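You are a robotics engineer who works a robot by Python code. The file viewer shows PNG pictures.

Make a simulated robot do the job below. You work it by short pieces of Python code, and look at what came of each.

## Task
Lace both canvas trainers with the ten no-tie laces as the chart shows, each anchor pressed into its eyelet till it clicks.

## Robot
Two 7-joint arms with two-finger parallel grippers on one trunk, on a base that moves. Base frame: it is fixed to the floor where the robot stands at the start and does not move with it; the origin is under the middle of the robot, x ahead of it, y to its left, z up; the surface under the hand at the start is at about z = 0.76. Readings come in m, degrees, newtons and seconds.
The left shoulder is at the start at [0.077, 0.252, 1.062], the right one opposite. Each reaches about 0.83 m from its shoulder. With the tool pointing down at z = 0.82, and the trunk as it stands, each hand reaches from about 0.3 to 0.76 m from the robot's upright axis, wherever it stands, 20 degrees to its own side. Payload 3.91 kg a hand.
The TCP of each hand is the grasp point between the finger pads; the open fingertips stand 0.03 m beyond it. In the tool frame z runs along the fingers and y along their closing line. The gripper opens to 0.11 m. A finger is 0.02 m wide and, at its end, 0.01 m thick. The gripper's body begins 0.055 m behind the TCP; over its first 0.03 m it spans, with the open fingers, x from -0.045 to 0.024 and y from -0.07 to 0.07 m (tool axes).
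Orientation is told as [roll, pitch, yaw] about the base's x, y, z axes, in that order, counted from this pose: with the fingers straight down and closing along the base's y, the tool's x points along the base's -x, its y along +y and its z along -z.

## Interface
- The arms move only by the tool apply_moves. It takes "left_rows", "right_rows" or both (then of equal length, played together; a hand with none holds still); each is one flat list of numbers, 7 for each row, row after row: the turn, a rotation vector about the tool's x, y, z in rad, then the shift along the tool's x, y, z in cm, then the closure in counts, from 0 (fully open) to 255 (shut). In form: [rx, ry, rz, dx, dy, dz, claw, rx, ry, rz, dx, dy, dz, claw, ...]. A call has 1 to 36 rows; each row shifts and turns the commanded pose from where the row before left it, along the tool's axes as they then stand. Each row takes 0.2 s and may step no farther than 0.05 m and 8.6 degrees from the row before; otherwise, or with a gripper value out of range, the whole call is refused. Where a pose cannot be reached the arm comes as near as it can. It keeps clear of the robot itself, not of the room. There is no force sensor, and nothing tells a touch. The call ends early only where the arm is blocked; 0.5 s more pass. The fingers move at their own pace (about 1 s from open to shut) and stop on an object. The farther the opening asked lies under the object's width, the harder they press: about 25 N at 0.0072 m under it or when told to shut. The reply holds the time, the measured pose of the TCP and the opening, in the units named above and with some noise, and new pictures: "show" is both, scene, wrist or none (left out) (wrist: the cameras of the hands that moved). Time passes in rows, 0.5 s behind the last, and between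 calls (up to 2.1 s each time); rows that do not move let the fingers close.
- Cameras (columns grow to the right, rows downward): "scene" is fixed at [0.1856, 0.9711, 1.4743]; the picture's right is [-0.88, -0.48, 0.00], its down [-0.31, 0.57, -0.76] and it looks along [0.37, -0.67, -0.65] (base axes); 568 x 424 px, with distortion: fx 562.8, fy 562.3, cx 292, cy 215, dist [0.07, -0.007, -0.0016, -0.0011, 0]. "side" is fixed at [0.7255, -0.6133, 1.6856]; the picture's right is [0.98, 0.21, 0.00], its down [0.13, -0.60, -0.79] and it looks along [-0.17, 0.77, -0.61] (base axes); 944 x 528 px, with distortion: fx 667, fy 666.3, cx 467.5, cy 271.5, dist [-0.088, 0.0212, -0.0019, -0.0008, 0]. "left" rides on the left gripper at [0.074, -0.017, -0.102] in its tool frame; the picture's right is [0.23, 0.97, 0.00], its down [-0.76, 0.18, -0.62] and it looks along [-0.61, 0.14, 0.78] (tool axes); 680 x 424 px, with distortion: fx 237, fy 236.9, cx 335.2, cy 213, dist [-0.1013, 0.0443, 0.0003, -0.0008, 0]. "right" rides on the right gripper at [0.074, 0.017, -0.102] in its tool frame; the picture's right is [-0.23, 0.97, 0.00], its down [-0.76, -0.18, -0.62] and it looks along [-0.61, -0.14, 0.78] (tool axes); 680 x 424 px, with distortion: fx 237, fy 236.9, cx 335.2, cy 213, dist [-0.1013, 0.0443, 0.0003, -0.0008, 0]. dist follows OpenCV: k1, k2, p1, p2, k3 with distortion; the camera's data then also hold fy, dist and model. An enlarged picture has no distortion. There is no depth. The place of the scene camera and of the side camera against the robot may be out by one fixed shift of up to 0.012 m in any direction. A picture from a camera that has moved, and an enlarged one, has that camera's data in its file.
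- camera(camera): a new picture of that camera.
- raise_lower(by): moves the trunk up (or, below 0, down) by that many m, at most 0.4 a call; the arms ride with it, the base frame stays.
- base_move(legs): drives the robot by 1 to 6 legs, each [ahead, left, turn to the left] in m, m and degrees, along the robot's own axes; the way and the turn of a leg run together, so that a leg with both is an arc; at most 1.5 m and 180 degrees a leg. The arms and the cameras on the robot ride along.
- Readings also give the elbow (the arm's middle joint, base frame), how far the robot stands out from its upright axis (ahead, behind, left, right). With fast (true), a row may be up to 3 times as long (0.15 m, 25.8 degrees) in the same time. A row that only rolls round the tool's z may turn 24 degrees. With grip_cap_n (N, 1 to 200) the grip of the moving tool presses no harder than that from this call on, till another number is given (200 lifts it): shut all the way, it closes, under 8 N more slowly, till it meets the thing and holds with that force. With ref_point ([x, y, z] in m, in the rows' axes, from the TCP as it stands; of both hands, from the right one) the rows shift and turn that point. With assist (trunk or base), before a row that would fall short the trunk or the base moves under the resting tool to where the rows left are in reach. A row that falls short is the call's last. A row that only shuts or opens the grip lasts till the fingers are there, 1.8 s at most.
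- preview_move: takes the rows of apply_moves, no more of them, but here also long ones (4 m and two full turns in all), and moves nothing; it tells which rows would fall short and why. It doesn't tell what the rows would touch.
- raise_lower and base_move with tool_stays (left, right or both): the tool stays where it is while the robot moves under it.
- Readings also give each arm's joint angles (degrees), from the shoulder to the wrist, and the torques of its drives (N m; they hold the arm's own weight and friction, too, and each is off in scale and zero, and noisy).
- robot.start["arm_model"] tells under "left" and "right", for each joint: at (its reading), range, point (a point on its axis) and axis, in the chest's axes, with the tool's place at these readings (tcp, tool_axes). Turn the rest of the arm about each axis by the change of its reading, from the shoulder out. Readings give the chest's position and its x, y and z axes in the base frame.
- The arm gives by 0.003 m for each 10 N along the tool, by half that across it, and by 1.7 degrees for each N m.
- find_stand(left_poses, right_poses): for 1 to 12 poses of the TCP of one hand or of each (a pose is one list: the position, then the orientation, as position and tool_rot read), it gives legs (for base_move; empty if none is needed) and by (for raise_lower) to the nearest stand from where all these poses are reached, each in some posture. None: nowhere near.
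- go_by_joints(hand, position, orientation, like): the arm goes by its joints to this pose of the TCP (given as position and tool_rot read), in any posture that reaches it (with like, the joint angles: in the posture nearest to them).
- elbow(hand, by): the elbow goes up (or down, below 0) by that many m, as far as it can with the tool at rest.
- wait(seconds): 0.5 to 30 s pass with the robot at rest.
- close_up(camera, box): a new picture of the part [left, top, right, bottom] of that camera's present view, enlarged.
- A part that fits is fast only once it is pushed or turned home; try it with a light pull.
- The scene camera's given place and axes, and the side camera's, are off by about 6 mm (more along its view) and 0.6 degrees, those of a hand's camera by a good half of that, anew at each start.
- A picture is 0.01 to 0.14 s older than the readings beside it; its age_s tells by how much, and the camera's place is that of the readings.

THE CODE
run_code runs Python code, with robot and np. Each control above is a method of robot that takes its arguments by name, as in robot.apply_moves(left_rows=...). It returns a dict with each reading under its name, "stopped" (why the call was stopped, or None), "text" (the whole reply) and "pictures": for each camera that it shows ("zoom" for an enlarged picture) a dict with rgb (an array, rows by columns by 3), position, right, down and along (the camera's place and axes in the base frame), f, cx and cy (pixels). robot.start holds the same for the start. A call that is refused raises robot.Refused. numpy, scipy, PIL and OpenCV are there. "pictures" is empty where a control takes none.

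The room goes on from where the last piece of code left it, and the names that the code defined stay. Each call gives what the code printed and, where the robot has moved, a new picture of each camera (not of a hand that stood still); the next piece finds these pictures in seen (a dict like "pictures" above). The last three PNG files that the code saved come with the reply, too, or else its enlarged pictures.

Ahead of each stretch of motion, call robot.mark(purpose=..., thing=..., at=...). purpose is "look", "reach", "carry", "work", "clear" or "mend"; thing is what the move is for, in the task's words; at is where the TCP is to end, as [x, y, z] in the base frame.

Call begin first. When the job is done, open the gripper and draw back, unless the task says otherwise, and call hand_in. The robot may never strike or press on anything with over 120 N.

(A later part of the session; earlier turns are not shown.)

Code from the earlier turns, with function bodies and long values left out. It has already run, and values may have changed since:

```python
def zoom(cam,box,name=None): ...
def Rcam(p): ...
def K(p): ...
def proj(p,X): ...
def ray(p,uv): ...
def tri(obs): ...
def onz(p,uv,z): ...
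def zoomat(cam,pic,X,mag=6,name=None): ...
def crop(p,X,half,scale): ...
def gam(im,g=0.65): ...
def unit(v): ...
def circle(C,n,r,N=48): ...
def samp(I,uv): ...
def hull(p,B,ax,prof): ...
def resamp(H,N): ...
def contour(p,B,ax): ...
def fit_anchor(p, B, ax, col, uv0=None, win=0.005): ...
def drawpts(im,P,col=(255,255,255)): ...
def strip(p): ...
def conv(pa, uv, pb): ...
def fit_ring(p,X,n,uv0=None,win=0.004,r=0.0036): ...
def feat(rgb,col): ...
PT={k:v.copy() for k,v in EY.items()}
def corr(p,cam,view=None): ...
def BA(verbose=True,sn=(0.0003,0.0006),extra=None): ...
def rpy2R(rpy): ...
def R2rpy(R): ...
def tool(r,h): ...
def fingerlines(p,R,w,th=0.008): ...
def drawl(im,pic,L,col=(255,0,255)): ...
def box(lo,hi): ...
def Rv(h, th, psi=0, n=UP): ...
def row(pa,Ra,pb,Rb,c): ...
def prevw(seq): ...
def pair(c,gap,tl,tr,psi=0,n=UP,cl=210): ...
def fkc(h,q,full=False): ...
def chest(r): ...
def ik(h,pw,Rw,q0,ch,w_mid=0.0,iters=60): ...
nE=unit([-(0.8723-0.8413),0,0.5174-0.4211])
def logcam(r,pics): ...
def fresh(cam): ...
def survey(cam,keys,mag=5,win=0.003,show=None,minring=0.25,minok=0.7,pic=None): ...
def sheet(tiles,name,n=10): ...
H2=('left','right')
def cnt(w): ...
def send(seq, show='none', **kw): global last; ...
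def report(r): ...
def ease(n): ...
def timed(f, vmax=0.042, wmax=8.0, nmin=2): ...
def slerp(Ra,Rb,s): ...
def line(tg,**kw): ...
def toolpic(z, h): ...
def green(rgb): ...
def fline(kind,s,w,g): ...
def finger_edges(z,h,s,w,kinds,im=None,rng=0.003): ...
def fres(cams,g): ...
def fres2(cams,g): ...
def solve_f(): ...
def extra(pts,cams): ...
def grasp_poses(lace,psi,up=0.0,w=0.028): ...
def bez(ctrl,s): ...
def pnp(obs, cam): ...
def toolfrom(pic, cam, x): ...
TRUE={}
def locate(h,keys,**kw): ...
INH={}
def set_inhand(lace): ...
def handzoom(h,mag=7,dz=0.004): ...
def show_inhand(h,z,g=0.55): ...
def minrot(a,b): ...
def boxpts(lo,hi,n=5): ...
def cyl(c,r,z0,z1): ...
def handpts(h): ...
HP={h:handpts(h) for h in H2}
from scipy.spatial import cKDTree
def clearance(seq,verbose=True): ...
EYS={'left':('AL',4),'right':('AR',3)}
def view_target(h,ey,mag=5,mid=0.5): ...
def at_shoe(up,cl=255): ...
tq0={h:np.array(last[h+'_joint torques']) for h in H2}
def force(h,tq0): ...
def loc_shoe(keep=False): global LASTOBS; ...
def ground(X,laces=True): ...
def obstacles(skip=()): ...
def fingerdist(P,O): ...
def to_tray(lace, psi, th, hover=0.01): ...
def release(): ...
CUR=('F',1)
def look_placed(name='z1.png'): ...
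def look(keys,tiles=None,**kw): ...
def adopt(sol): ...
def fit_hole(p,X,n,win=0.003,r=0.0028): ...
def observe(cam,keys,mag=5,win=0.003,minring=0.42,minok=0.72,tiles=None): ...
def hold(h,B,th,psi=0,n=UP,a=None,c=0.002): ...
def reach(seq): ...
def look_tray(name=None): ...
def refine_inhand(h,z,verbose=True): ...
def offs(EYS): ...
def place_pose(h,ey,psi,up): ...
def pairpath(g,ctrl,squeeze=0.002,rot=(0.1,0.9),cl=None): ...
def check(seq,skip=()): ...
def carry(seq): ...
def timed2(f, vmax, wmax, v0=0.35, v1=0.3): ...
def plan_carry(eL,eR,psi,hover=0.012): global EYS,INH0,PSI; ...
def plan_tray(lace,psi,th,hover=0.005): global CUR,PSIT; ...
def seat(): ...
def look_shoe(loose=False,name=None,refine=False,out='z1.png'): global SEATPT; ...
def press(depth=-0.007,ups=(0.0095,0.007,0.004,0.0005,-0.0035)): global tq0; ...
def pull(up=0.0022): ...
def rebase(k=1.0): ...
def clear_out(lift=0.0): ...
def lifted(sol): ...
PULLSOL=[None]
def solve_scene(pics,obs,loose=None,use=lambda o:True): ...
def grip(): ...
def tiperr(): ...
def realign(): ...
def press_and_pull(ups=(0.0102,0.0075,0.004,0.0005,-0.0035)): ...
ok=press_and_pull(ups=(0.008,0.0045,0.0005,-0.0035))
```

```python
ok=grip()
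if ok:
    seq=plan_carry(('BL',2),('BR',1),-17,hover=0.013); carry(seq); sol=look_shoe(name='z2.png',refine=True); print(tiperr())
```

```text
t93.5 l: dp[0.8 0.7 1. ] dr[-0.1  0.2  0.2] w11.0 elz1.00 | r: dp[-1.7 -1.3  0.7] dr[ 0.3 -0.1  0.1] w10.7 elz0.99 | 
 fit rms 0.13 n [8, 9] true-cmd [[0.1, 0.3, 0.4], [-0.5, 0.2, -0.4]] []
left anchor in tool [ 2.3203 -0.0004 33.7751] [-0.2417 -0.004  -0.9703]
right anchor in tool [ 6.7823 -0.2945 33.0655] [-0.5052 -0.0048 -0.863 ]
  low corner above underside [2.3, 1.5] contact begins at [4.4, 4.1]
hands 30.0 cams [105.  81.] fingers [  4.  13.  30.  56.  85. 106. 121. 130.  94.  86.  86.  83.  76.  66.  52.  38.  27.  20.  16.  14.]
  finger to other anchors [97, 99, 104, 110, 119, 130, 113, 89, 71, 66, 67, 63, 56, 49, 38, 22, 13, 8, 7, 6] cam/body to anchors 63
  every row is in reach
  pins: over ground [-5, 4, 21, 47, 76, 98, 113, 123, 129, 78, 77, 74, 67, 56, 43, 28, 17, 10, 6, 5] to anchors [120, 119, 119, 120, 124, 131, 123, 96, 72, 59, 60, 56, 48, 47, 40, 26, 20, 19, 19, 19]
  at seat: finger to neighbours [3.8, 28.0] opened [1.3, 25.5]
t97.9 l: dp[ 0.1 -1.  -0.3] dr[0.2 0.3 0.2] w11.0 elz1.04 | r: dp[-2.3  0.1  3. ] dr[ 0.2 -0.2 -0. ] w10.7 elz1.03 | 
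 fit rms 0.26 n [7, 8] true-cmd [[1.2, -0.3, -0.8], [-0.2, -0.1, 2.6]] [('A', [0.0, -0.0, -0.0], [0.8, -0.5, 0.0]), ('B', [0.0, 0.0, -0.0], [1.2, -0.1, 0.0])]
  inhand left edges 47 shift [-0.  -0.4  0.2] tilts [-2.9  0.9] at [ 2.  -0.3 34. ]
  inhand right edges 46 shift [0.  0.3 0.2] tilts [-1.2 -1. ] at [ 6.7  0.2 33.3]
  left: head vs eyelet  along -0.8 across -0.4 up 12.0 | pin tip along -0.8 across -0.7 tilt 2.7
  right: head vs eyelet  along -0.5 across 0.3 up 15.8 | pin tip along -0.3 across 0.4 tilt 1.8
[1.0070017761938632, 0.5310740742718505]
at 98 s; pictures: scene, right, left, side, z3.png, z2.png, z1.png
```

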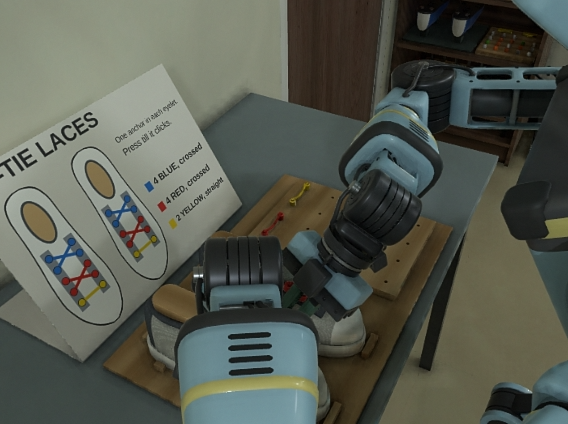

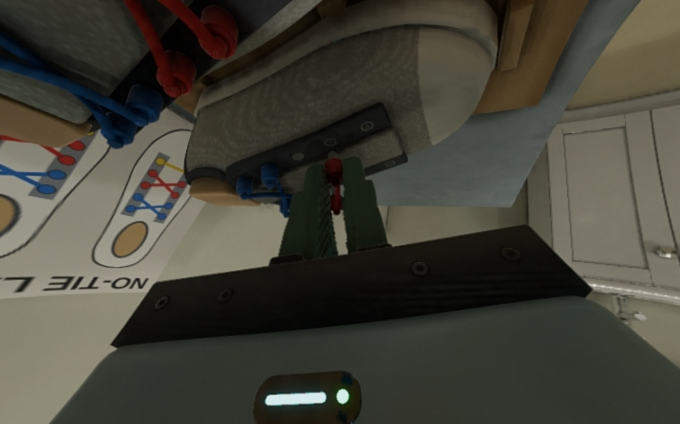

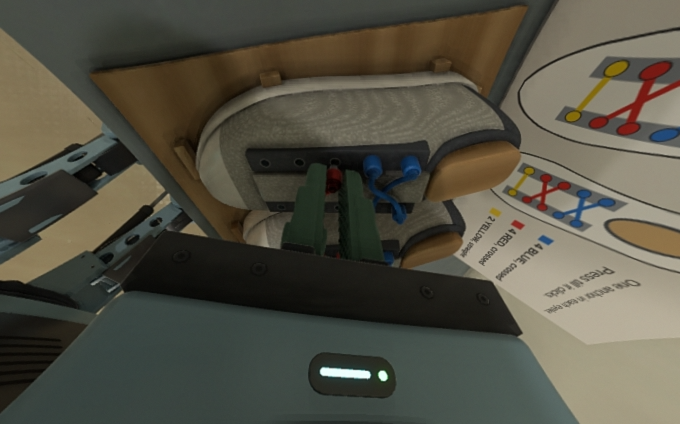

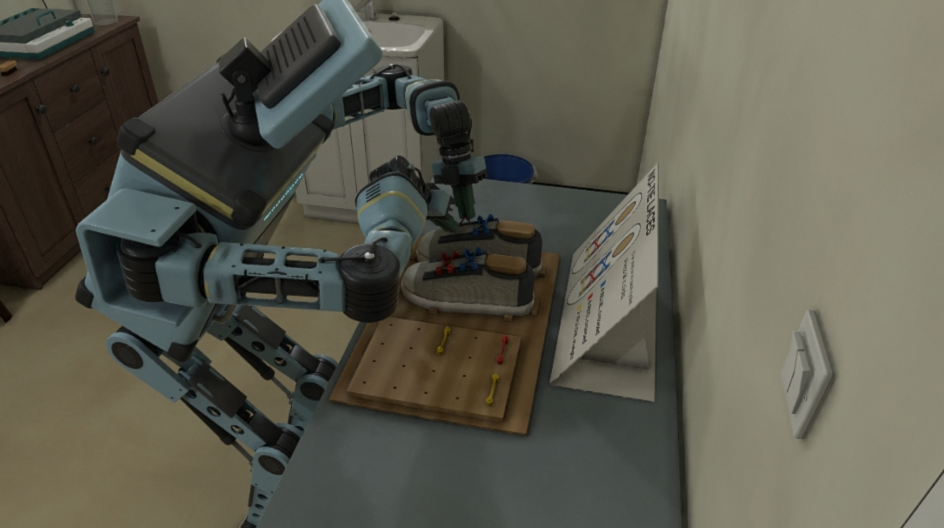

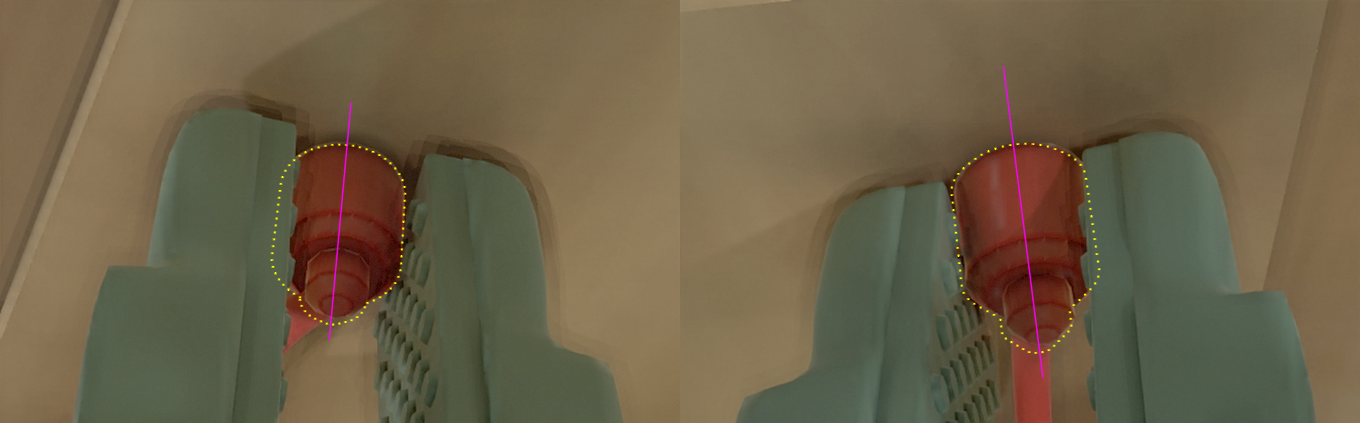

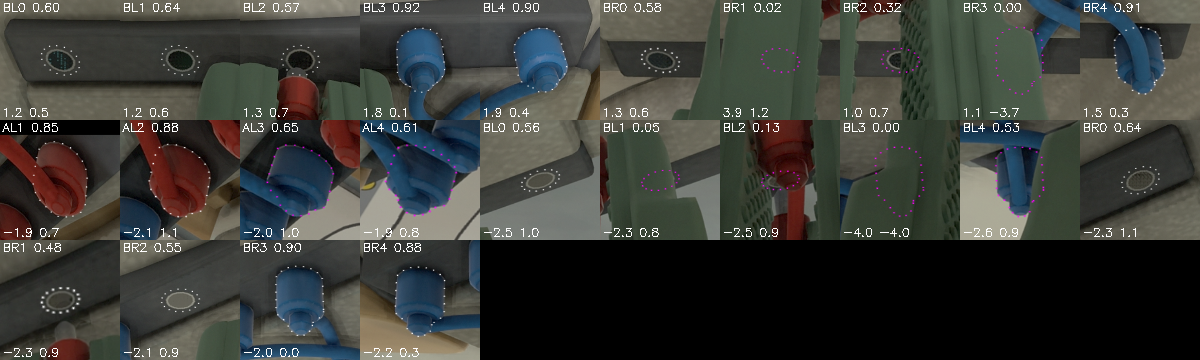

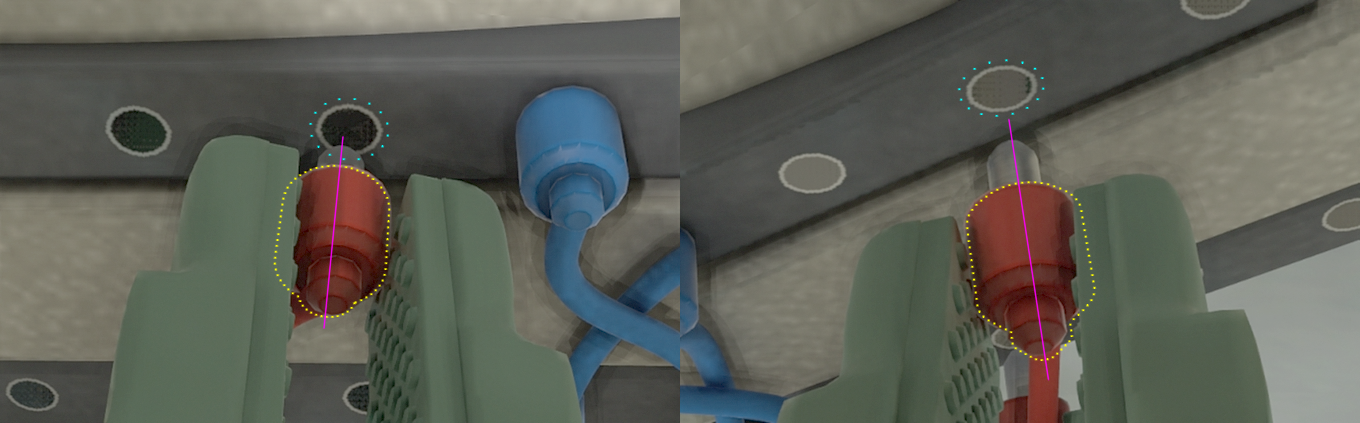

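```python
ok=press_and_pull()
if ok:
    sol=clear_out(lifted(PULLSOL[0]))
    seq=plan_tray(('N',4),-10,(4,36)); print(clearance(seq,False).round().T)
```

```text
t99.4 l: dp[-2.3 -0.   5.4] dr[-0.2  0.2  0. ] w11.0 elz1.04 | r: dp[-3.8 -1.6  6.7] dr[ 0.6 -0.7  0.1] w10.7 elz1.01 | 
  force [array([  3.4,  -2.7, -12.3]), array([ -0.5,   1.2, -13.3])]
 fit rms 0.25 n [7, 7] true-cmd [[-2.3, -0.5, 5.7], [-3.1, -0.7, 6.2]] [('A', [0.0, -0.0, -0.0], [0.3, 0.4, 0.0]), ('B', [-0.1, 0.0, -0.0], [-0.3, 0.3, 0.4])]
  inhand left edges 48 shift [ 0.  -0.3  0.1] tilts [-0.2  0.8] at [ 2.3 -0.2 33.9]
  inhand right edges 45 shift [0.  0.3 0.2] tilts [-1.5 -0.3] at [ 6.7  0.3 33.3]
  left: head vs eyelet  along -0.3 across -0.4 up -1.2 | pin tip along -0.2 across -0.4 tilt 0.7
  right: head vs eyelet  along -0.7 across -0.5 up -0.5 | pin tip along -0.6 across -0.3 tilt 2.4
t100.2 l: dp[-0.6 -0.9 -1.3] dr[0.1 0.2 0.1] w11.0 elz1.04 | r: dp[-1.1 -2.1 -3.1] dr[-0.   0.2  0.1] w10.7 elz1.02 | 
  force [array([-0. ,  0.2,  3.7]), array([2.5, 0.2, 0.9])]
 fit rms 0.24 n [7, 5] true-cmd [[0.0, -0.2, -3.1], [-0.8, -1.1, -2.1]] [('A', [0.0, 0.0, -0.1], [-0.6, 0.5, -0.0]), ('B', [-0.0, -0.1, 0.4], [-0.5, -0.1, -1.0])]
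  left: head vs eyelet  along -0.2 across -0.1 up -0.9 | pin tip along -0.2 across -0.1 tilt 0.5
  right: head vs eyelet  along -0.9 across -0.9 up 0.4 | pin tip along -0.8 across -0.7 tilt 1.5
  seat pressed [-1.2 -0.5] pulled [-0.9  0.4] shoe lifted -0.8
at 100 s; pictures: scene, right, left, side, z2.png, z3.png
```

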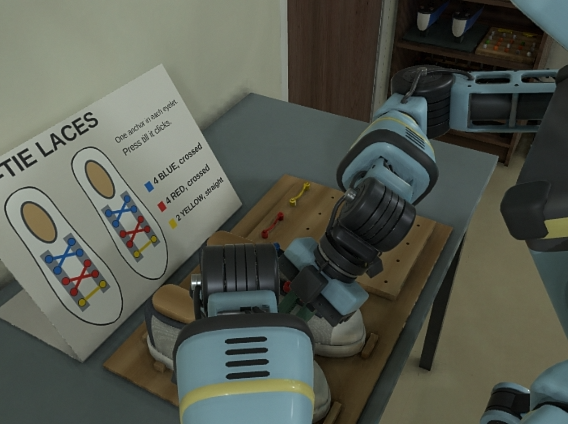

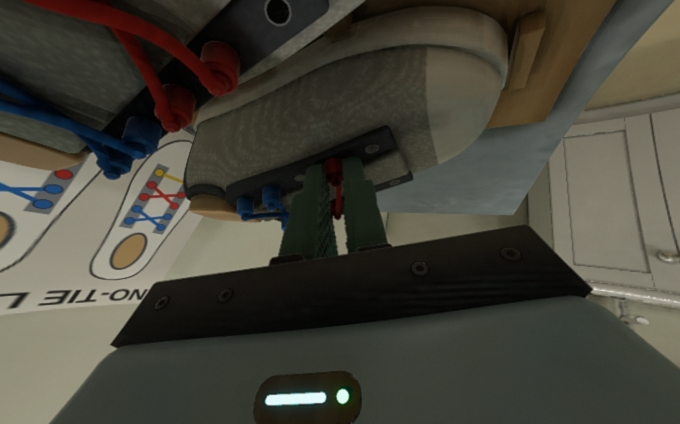

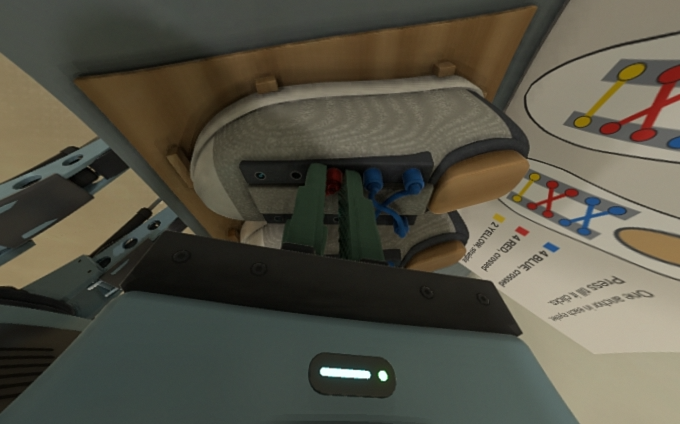

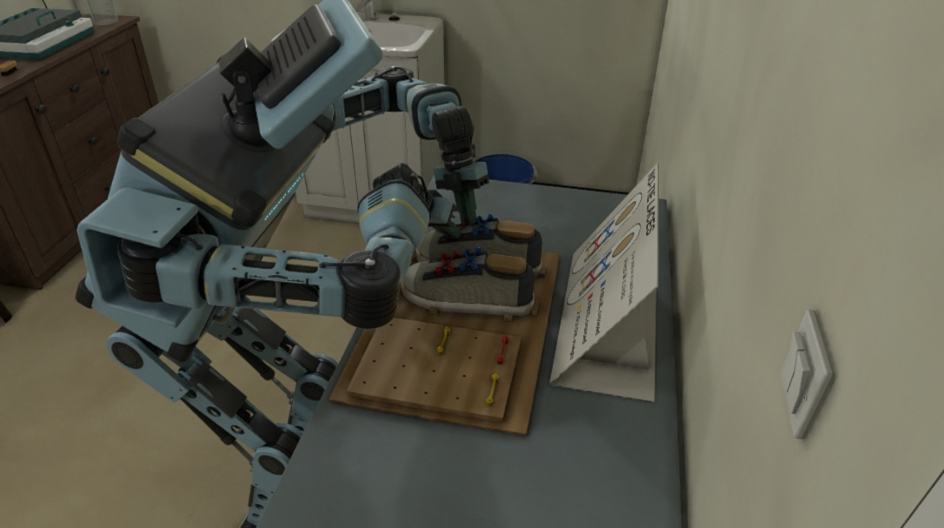

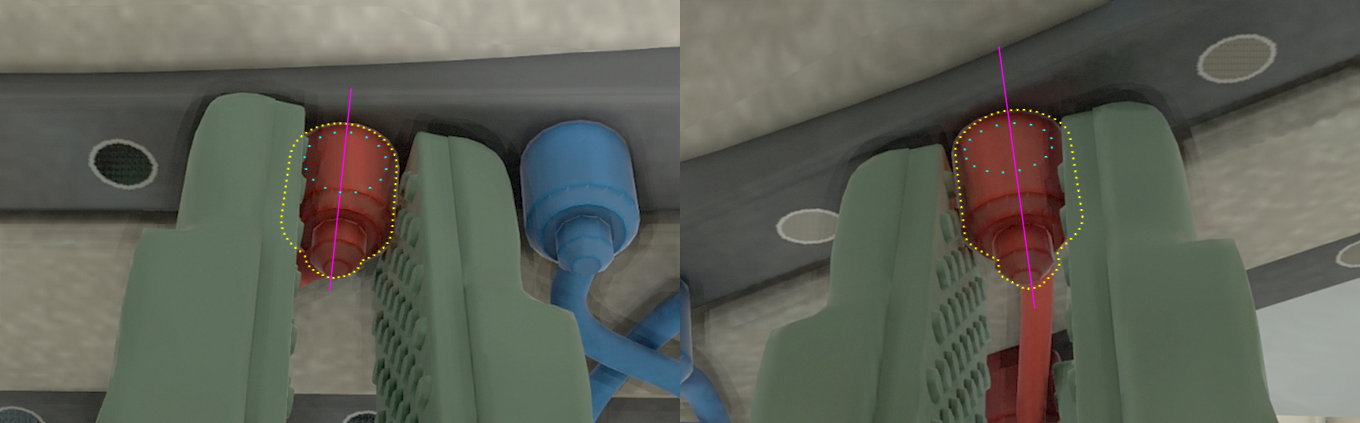

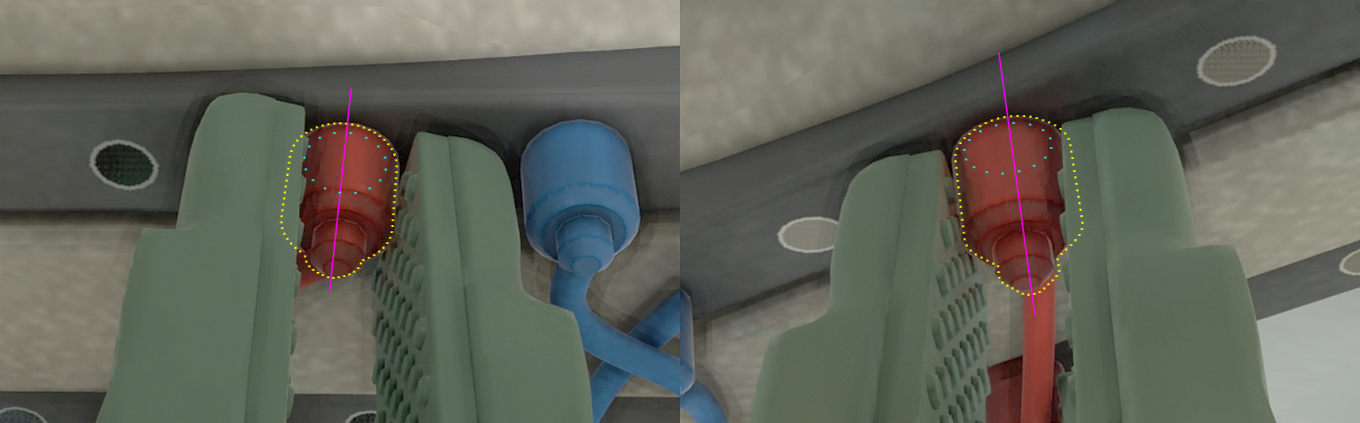

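```python
r=send([at_shoe({'left':0.002,'right':0.003})])
print('  force',[force(h,tq0) for h in H2])
sol=look_shoe(loose=True,out='z3.png'); print(seat(),lifted(sol))
```

```text
t100.8 l: dp[ 0.   0.8 -0.8] dr[0.1 0.1 0.1] w11.0 elz1.04 | r: dp[-0.2 -0.7 -2.1] dr[-0.2  0.1 -0. ] w10.7 elz1.02 | 
  force [array([-1.5,  0.6,  5.6]), array([ 2.4, -0.7,  4.5])]
 fit rms 0.27 n [7, 7] true-cmd [[0.8, 0.1, -1.6], [0.6, -0.1, -1.9]] [('A', [0.0, -0.0, -0.0], [0.2, 0.2, 0.0]), ('B', [-0.1, 0.4, 0.0], [0.2, 0.2, 1.4])]
  left: head vs eyelet  along -0.4 across -0.2 up -1.0 | pin tip along -0.3 across -0.2 tilt 0.7
  right: head vs eyelet  along -0.7 across -0.5 up -0.5 | pin tip along -0.6 across -0.3 tilt 1.4
[-0.9891238997110621, -0.5487120882633402] 0.0014012920834919835
at 101 s; pictures: scene, side, z3.png
```

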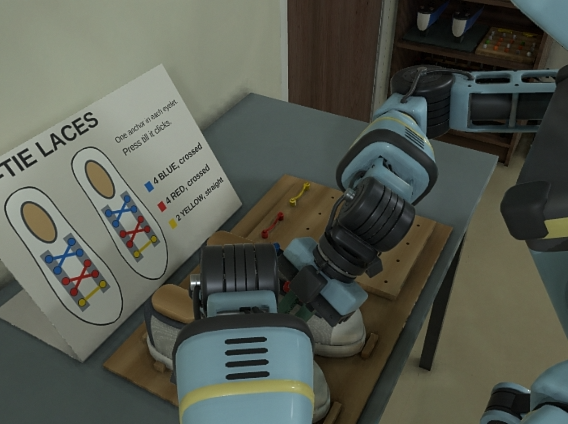

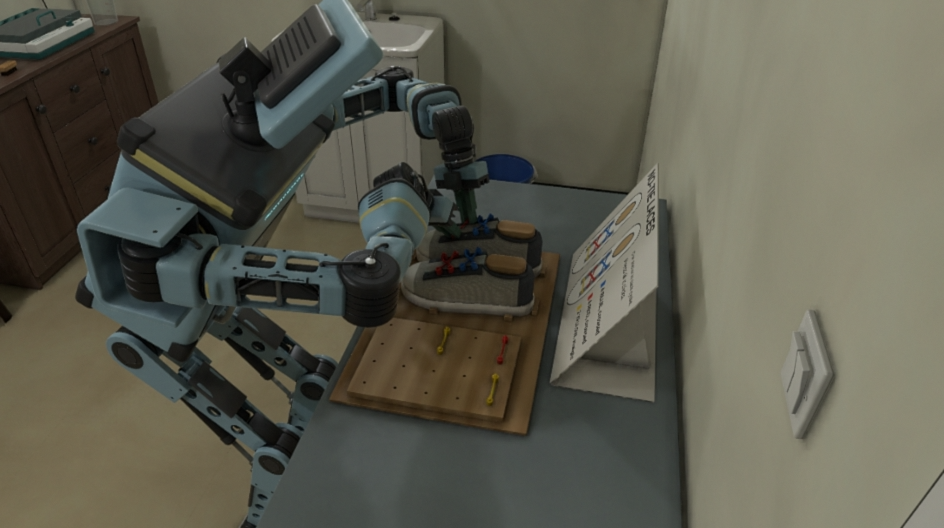

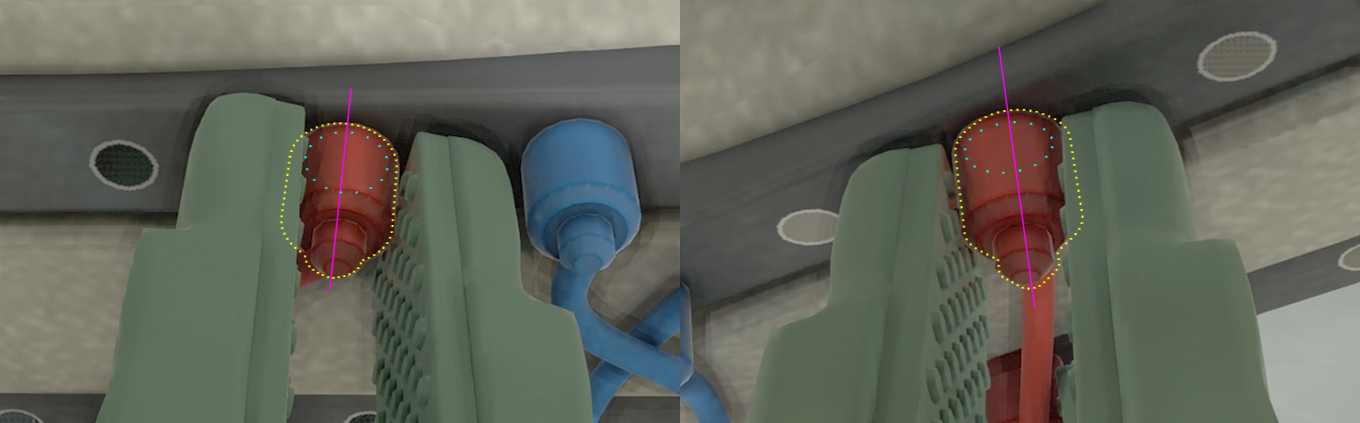

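```python
sol=clear_out(lifted(sol))
def press_and_pull(ups=(0.0102,0.0075,0.004,0.0005,-0.0035)):
    sol=press(ups=ups); s0=seat()
    if max(s0)<0.4:
        sol=pull(0.002); s1=seat(); PULLSOL[0]=sol; print('  seat pressed',np.round(s0,1),'pulled',np.round(s1,1),'shoe lifted %.1f'%(lifted(sol)*1000))
        return max(np.array(s1)-s0)<0.7
    print('  NOT FLUSH',s0); return False
seq=plan_tray(('N',4),-10,(4,36)); print(clearance(seq,False).round().T); clearance([grasp_poses(CUR,PSIT)])
```

```text
t102.4 l: dp[-0.6 -0.9  1.7] dr[0.  0.  0.1] w15.8 elz1.04 | r: dp[ 0.6 -0.8 -0.5] dr[ 0.1 -0.1 -0.2] w15.9 elz1.03 | 
 fit rms 0.27 n [7, 6] true-cmd [[-0.6, -1.1, -0.1], [1.0, -1.6, -1.3]] [('A', [0.0, 0.0, -0.0], [0.2, 0.2, 0.0]), ('B', [-0.0, -0.0, 0.1], [-0.2, 0.3, 0.0])]
  seat residuals [('l', 'BL2', [-0.0, 0.4]), ('l', 'BL3', [-0.6, 0.3]), ('l', 'BL4', [-0.5, 0.3]), ('l', 'BR4', [-0.2, 0.4]), ('r', 'AL2', [0.0, -0.1]), ('r', 'BL2', [0.2, 0.5]), ('r', 'BR1', [0.2, 1.0]), ('r', 'BR3', [-0.0, 0.8]), ('r', 'BR4', [0.2, 0.4])]
hands 30.0 cams [22. 56.] fingers [ 35.  44.  50.  52.  50.  46.  38.  30. 114.  86.  56.  33.  20.  12.   8.   6.]
  finger to other anchors [19, 29, 32, 40, 35, 36, 32, 43, 66, 70, 41, 21, 12, 8, 6, 6] cam/body to anchors 54
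  every row is in reach
[[ 32.  32.  32.  32.  33.  33.  32.  32.  31.  31.  30.  30.  30.  30.  30.  30.]
 [ 35.  44.  50.  52.  50.  46.  38.  30. 115.  87.  57.  34.  21.  13.   9.   7.]
 [ 36.  44.  51.  53.  52.  55. 136. 129. 114.  86.  56.  33.  20.  12.   8.   6.]
 [219. 230. 162. 160. 160. 157. 152. 143. 129. 102.  72.  49.  36.  28.  24.  22.]
 [102. 111. 161. 171. 179. 183. 184. 178. 163. 136. 105.  83.  70.  62.  58.  56.]]
hands 30.0 cams [17. 51.] fingers [1.]
at 102 s; pictures: scene, right, left, side, z1.png
```

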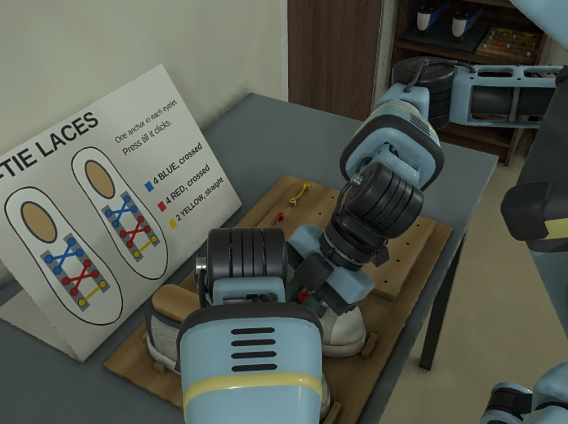

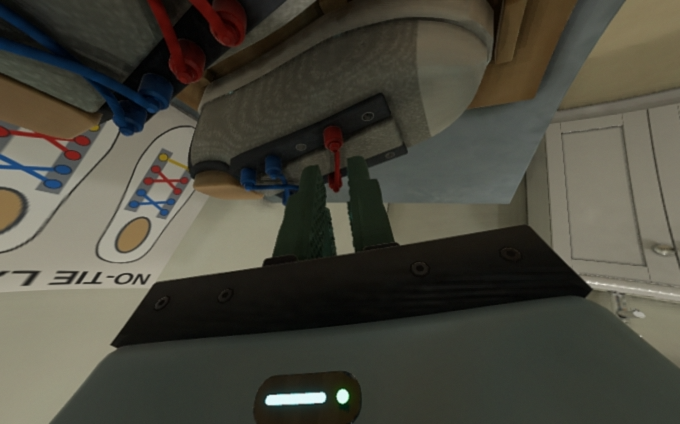

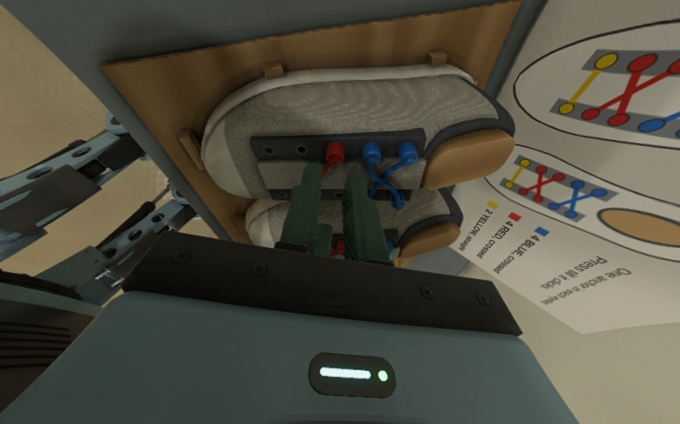

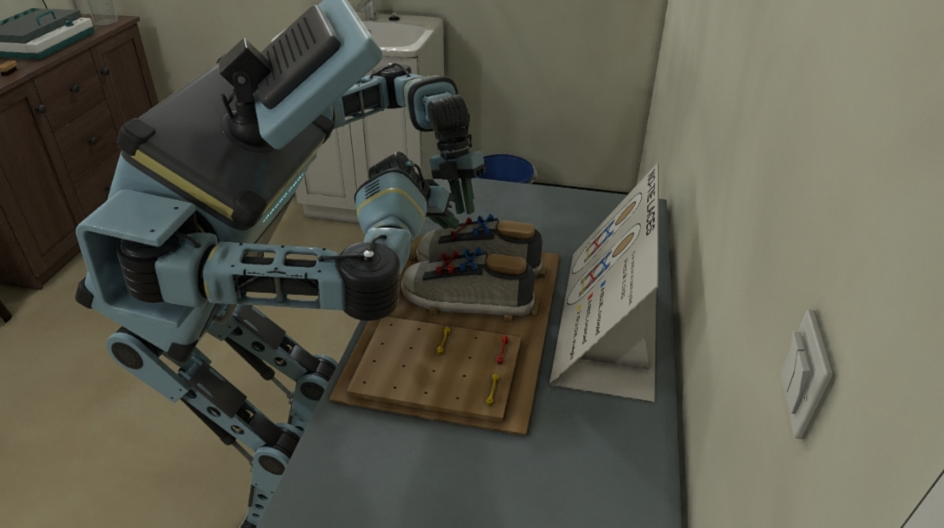

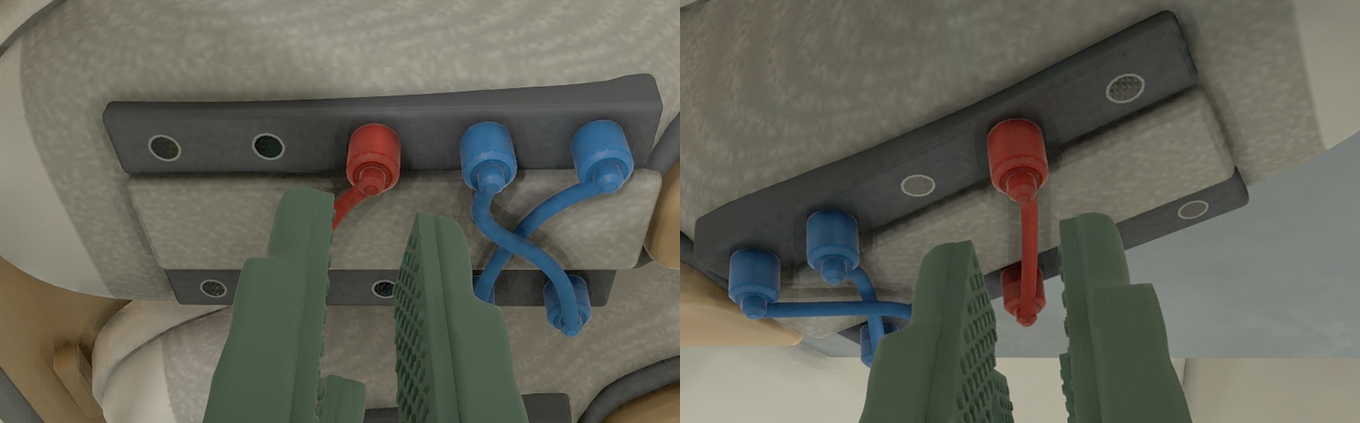

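```python
reach(seq); sol=look_tray('z2.png')
```

```text
t105.9 l: dp[-0.8 -1.4  0.5] dr[-0.2  0.1 -0.2] w23.8 elz1.02 | r: dp[-0.8 -0.7 -1.3] dr[0.  0.2 0. ] w23.7 elz0.96 | 
 fit rms 0.09 n [5, 7] true-cmd [[-0.8, -1.5, 0.3], [-0.3, -0.0, -1.9]] []
at 106 s; pictures: scene, right, left, side, z2.png
```

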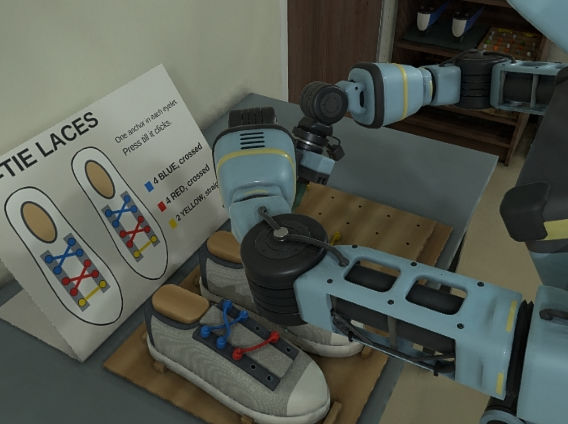

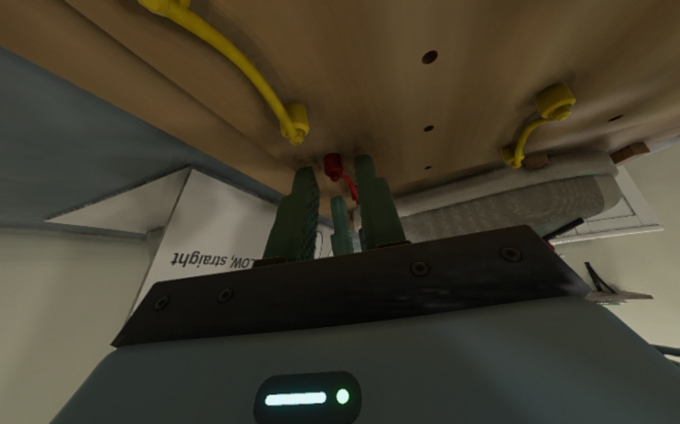

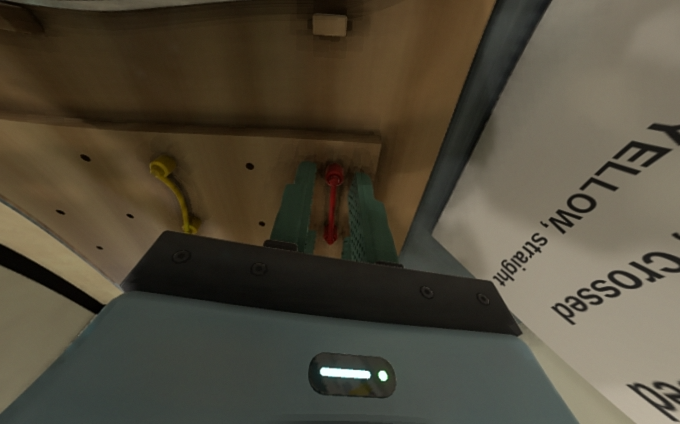

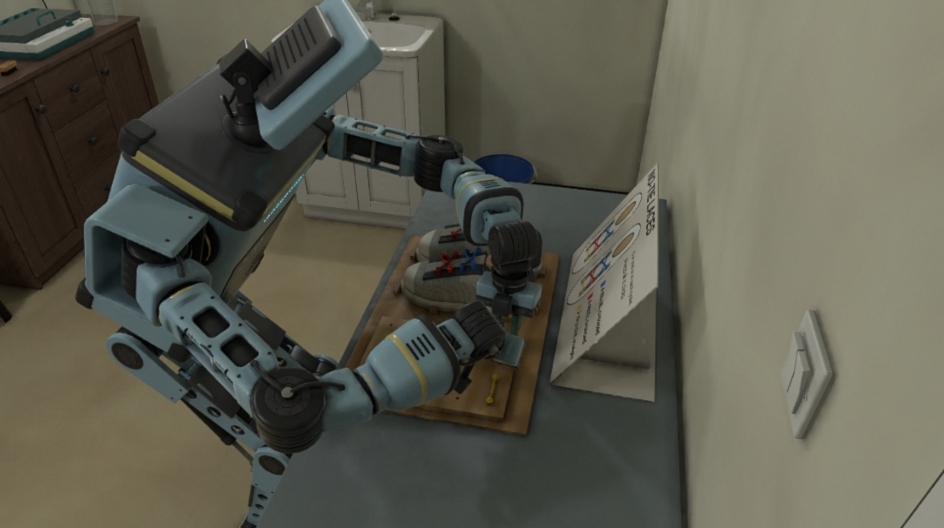

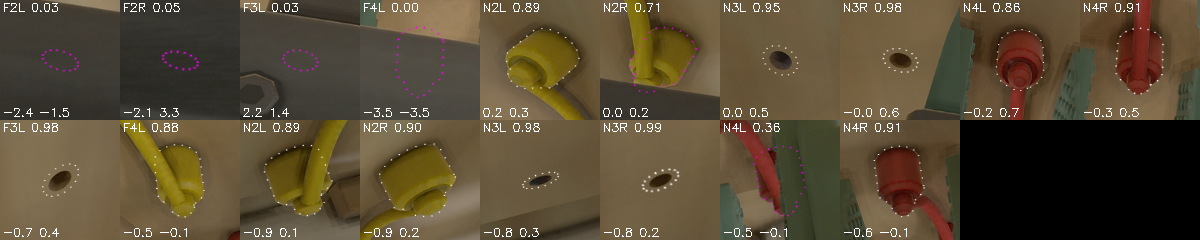

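```python
ok=grip(); print(ok)
if ok:
    seq=plan_carry(('BL',1),('BR',2),17,hover=0.013); c=clearance(seq,False); print(c.round().T)
    if c[:,0].min()>20 and c[:,3:].min()>15 and c[2:-5,1:3].min()>25:
        carry(seq); sol=look_shoe(name='z2.png',refine=True); print(tiperr())
```

```text
t107.2 l: dp[ 1.3 -0.2  1.2] dr[-0.2  0.  -0.2] w11.3 elz1.01 | r: dp[0.6 1.3 1.8] dr[ 0.1  0.1 -0.2] w10.8 elz0.96 | 
 fit rms 0.08 n [3, 6] true-cmd [[-0.1, 0.8, -0.2], [-0.2, 0.0, 0.8]] []
left anchor in tool [ 0.2542  0.35   32.8586] [-0.0722 -0.004  -0.9974]
right anchor in tool [ 7.7036 -0.3175 34.3794] [-0.5858  0.0044 -0.8104]
  low corner above underside [2.6, 2.6] contact begins at [3.4, 6.0]
True
hands 29.0 cams [21. 55.] fingers [  6.  15.  32.  60.  96. 127. 102.  57.  67.  72.  73.  71.  64.  52.  39.  28.  20.  17.  15.]
  finger to other anchors [26, 31, 42, 62, 89, 77, 63, 53, 56, 55, 57, 51, 46, 34, 22, 14, 9, 7, 6] cam/body to anchors 48
  every row is in reach
  pins: over ground [-5, 4, 21, 50, 86, 117, 139, 50, 60, 63, 64, 61, 53, 42, 28, 17, 10, 6, 5] to anchors [42, 42, 44, 60, 91, 92, 71, 53, 47, 45, 49, 43, 41, 34, 24, 20, 19, 19, 19]
  at seat: finger to neighbours [3.6, 3.6] opened [1.1, 1.1]
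[[ 31.  31.  31.  31.  31.  31.  31.  30.  29.  29.  29.  30.  30.  30.  30.  30.  30.  30.  30.]
 [  6.  15.  32.  60.  96. 127. 102.  57.  67.  73.  74.  71.  64.  52.  39.  28.  20.  17.  15.]
 [  6.  15.  32.  60.  96. 127. 148. 159.  78.  72.  73.  71.  64.  52.  39.  28.  21.  17.  15.]
 [ 21.  30.  47.  75. 111. 141. 162. 178. 191. 197. 199. 196. 191. 225. 211. 201. 194. 191. 189.]
 [ 55.  64.  81. 109. 145. 176. 197. 208. 212. 211. 207. 200. 137. 105.  91.  80.  73.  69.  68.]]
t111.5 l: dp[0.8 0.9 2.4] dr[-0.   0.2 -0.3] w11.2 elz1.05 | r: dp[ 0.4 -0.1  0.3] dr[ 0.3 -0.2 -0.4] w10.8 elz1.02 | 
 fit rms 0.33 n [5, 6] true-cmd [[0.5, 0.8, 0.5], [-0.1, -1.0, 0.3]] [('B', [0.0, 0.0, 0.1], [-0.4, 0.1, 0.0])]
  inhand left edges 35 shift [-0.3 -0.3 -0.1] tilts [-1.9  1.5] at [-0.3 -0.1 32.8]
  inhand right edges 46 shift [-0.3  0.4  0.2] tilts [-2.9 -1.5] at [ 7.1  0.2 34.8]
  left: head vs eyelet  along 0.9 across 0.1 up 13.2 | pin tip along 1.1 across -0.1 tilt 2.5
  right: head vs eyelet  along 0.1 across -0.4 up 13.2 | pin tip along 0.2 across -0.1 tilt 3.4
[1.102231412420392, 0.23874711572151985]
at 111 s; pictures: scene, right, left, side, z3.png, z2.png, z1.png
```

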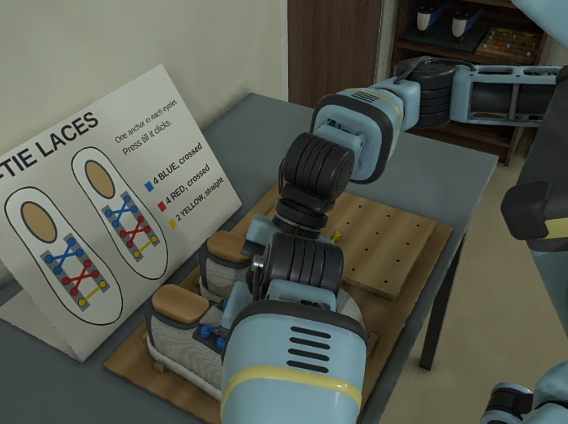

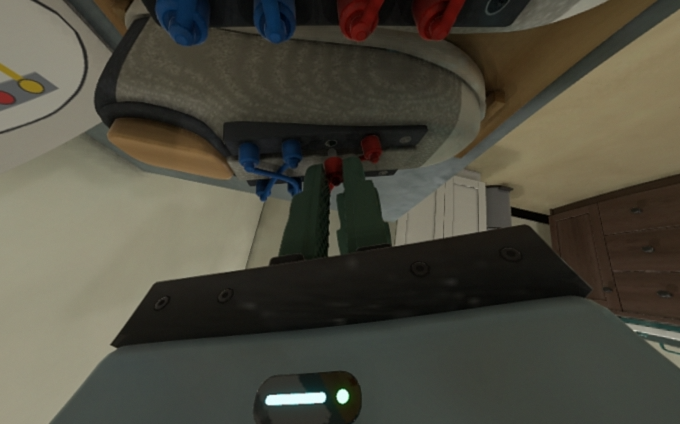

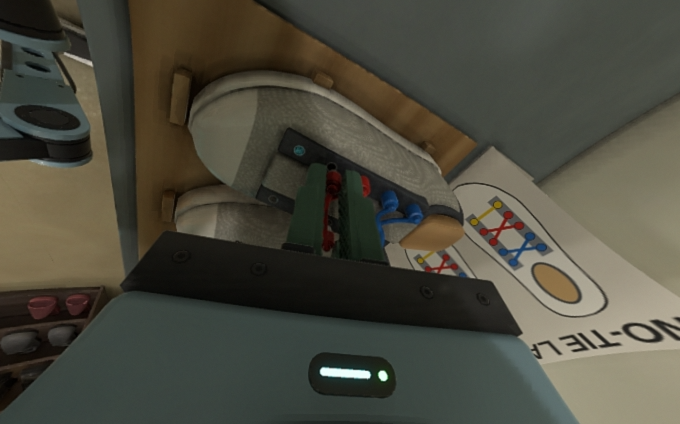

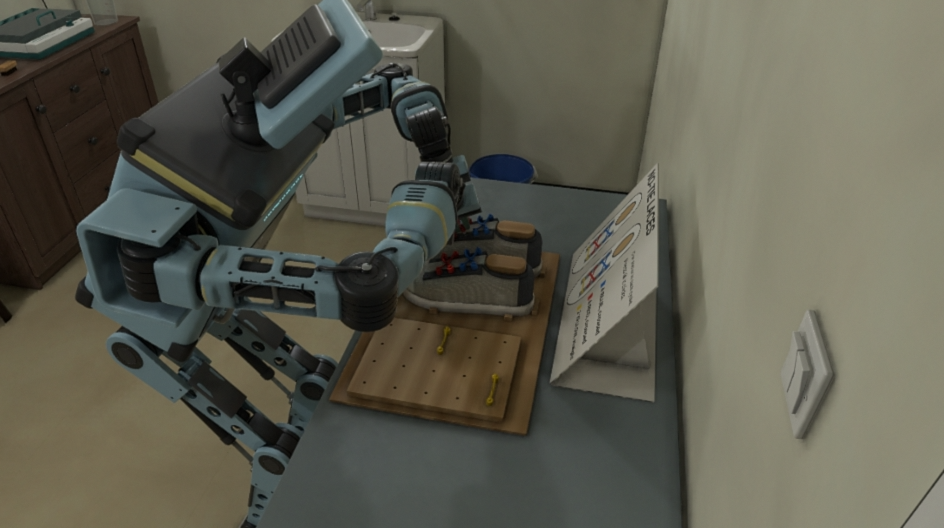

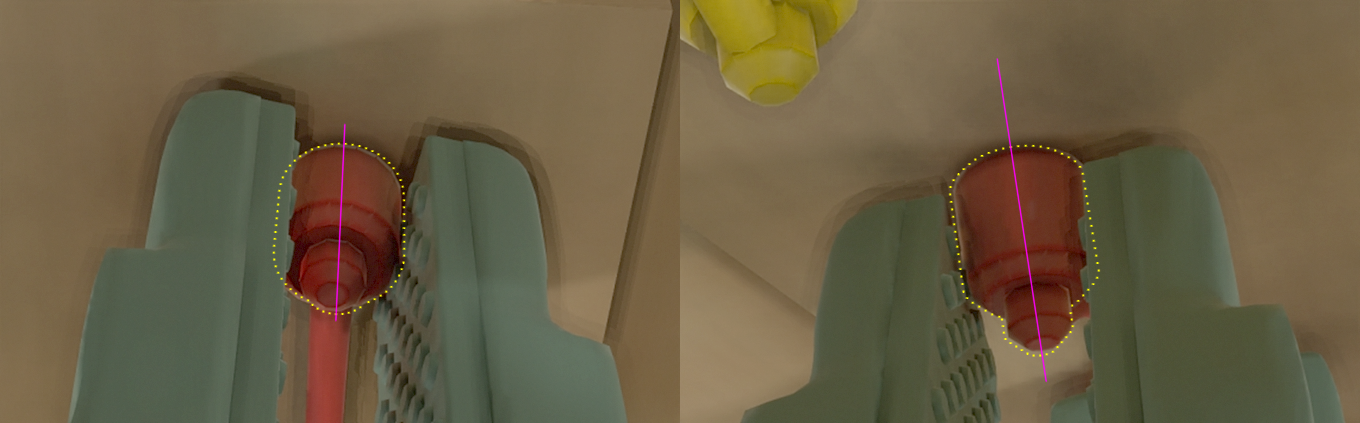

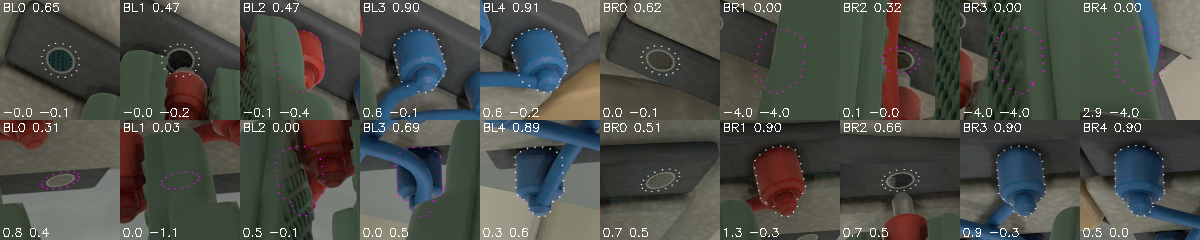

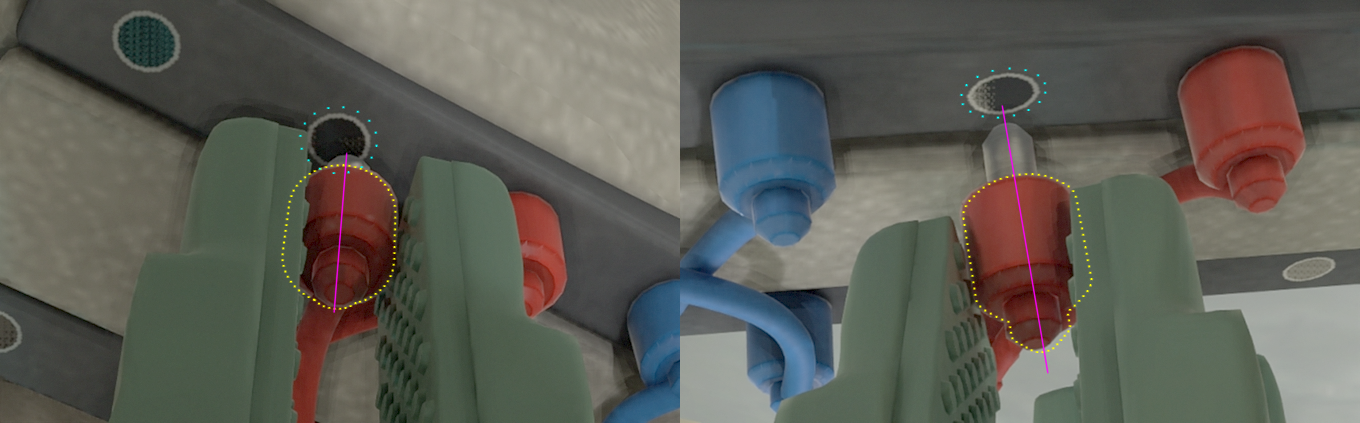

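```python
ok=press_and_pull()
if ok:
    sol=clear_out(lifted(PULLSOL[0]))
    seq=plan_tray(('N',2),0,(7,35)); print(clearance(seq,False).round().T); check([grasp_poses(CUR,PSIT)]) if False else clearance([grasp_poses(CUR,PSIT)])
    g=grasp_poses(CUR,PSIT); print('cam to anchors at grasp',cKDTree(obstacles()).query(g['left'][0]+HP['left']['cam']@g['left'][1].T)[0].min())
```

```text
t112.9 l: dp[-2.6 -0.   6.1] dr[ 0.1  0.1 -0.2] w11.2 elz1.05 | r: dp[-2.5 -0.8  7.2] dr[ 0.8 -0.6 -0.3] w10.8 elz1.02 | 
  force [array([  0.3,  -3.7, -12. ]), array([-2.7, -0.5, -8.6])]
 fit rms 0.20 n [4, 7] true-cmd [[-1.5, -0.9, 5.6], [-2.1, 0.7, 5.6]] [('A', [0.0, 0.0, -0.2], [-0.3, 1.5, 0.0]), ('B', [0.3, 0.1, 0.1], [0.3, -0.1, -0.2])]
  inhand left edges 40 shift [-0.1 -0.2  0. ] tilts [-1.6  1.1] at [-0.  -0.1 32.9]
  inhand right edges 55 shift [-0.3  0.3  0.2] tilts [-2.5 -1.2] at [ 7.2  0.2 34.7]
  left: head vs eyelet  along -0.0 across -0.7 up -1.2 | pin tip along 0.1 across -0.8 tilt 2.0
  right: head vs eyelet  along -0.1 across 1.1 up -0.5 | pin tip along -0.0 across 1.4 tilt 3.5
t113.6 l: dp[ 1.  -1.  -1.4] dr[-0.   0.2 -0.3] w11.2 elz1.04 | r: dp[ 1.4 -0.6 -1.1] dr[ 0.2  0.1 -0.2] w10.8 elz1.02 | 
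  force [array([-1.7,  0.3,  8.7]), array([1.6, 0.9, 2.3])]
 fit rms 0.24 n [4, 8] true-cmd [[0.8, -1.2, -1.7], [1.0, -0.1, -2.1]] [('A', [0.0, 0.0, -0.1], [-0.5, 0.8, 0.0]), ('B', [0.2, 0.4, 0.3], [0.2, -0.9, 0.5])]
  left: head vs eyelet  along -0.2 across -0.2 up -0.5 | pin tip along -0.1 across -0.4 tilt 1.9
  right: head vs eyelet  along -0.0 across 0.9 up -0.5 | pin tip along 0.0 across 1.2 tilt 2.8
  seat pressed [-1.2 -0.5] pulled [-0.5 -0.5] shoe lifted 0.5
at 114 s; pictures: scene, right, left, side, z2.png, z3.png
```

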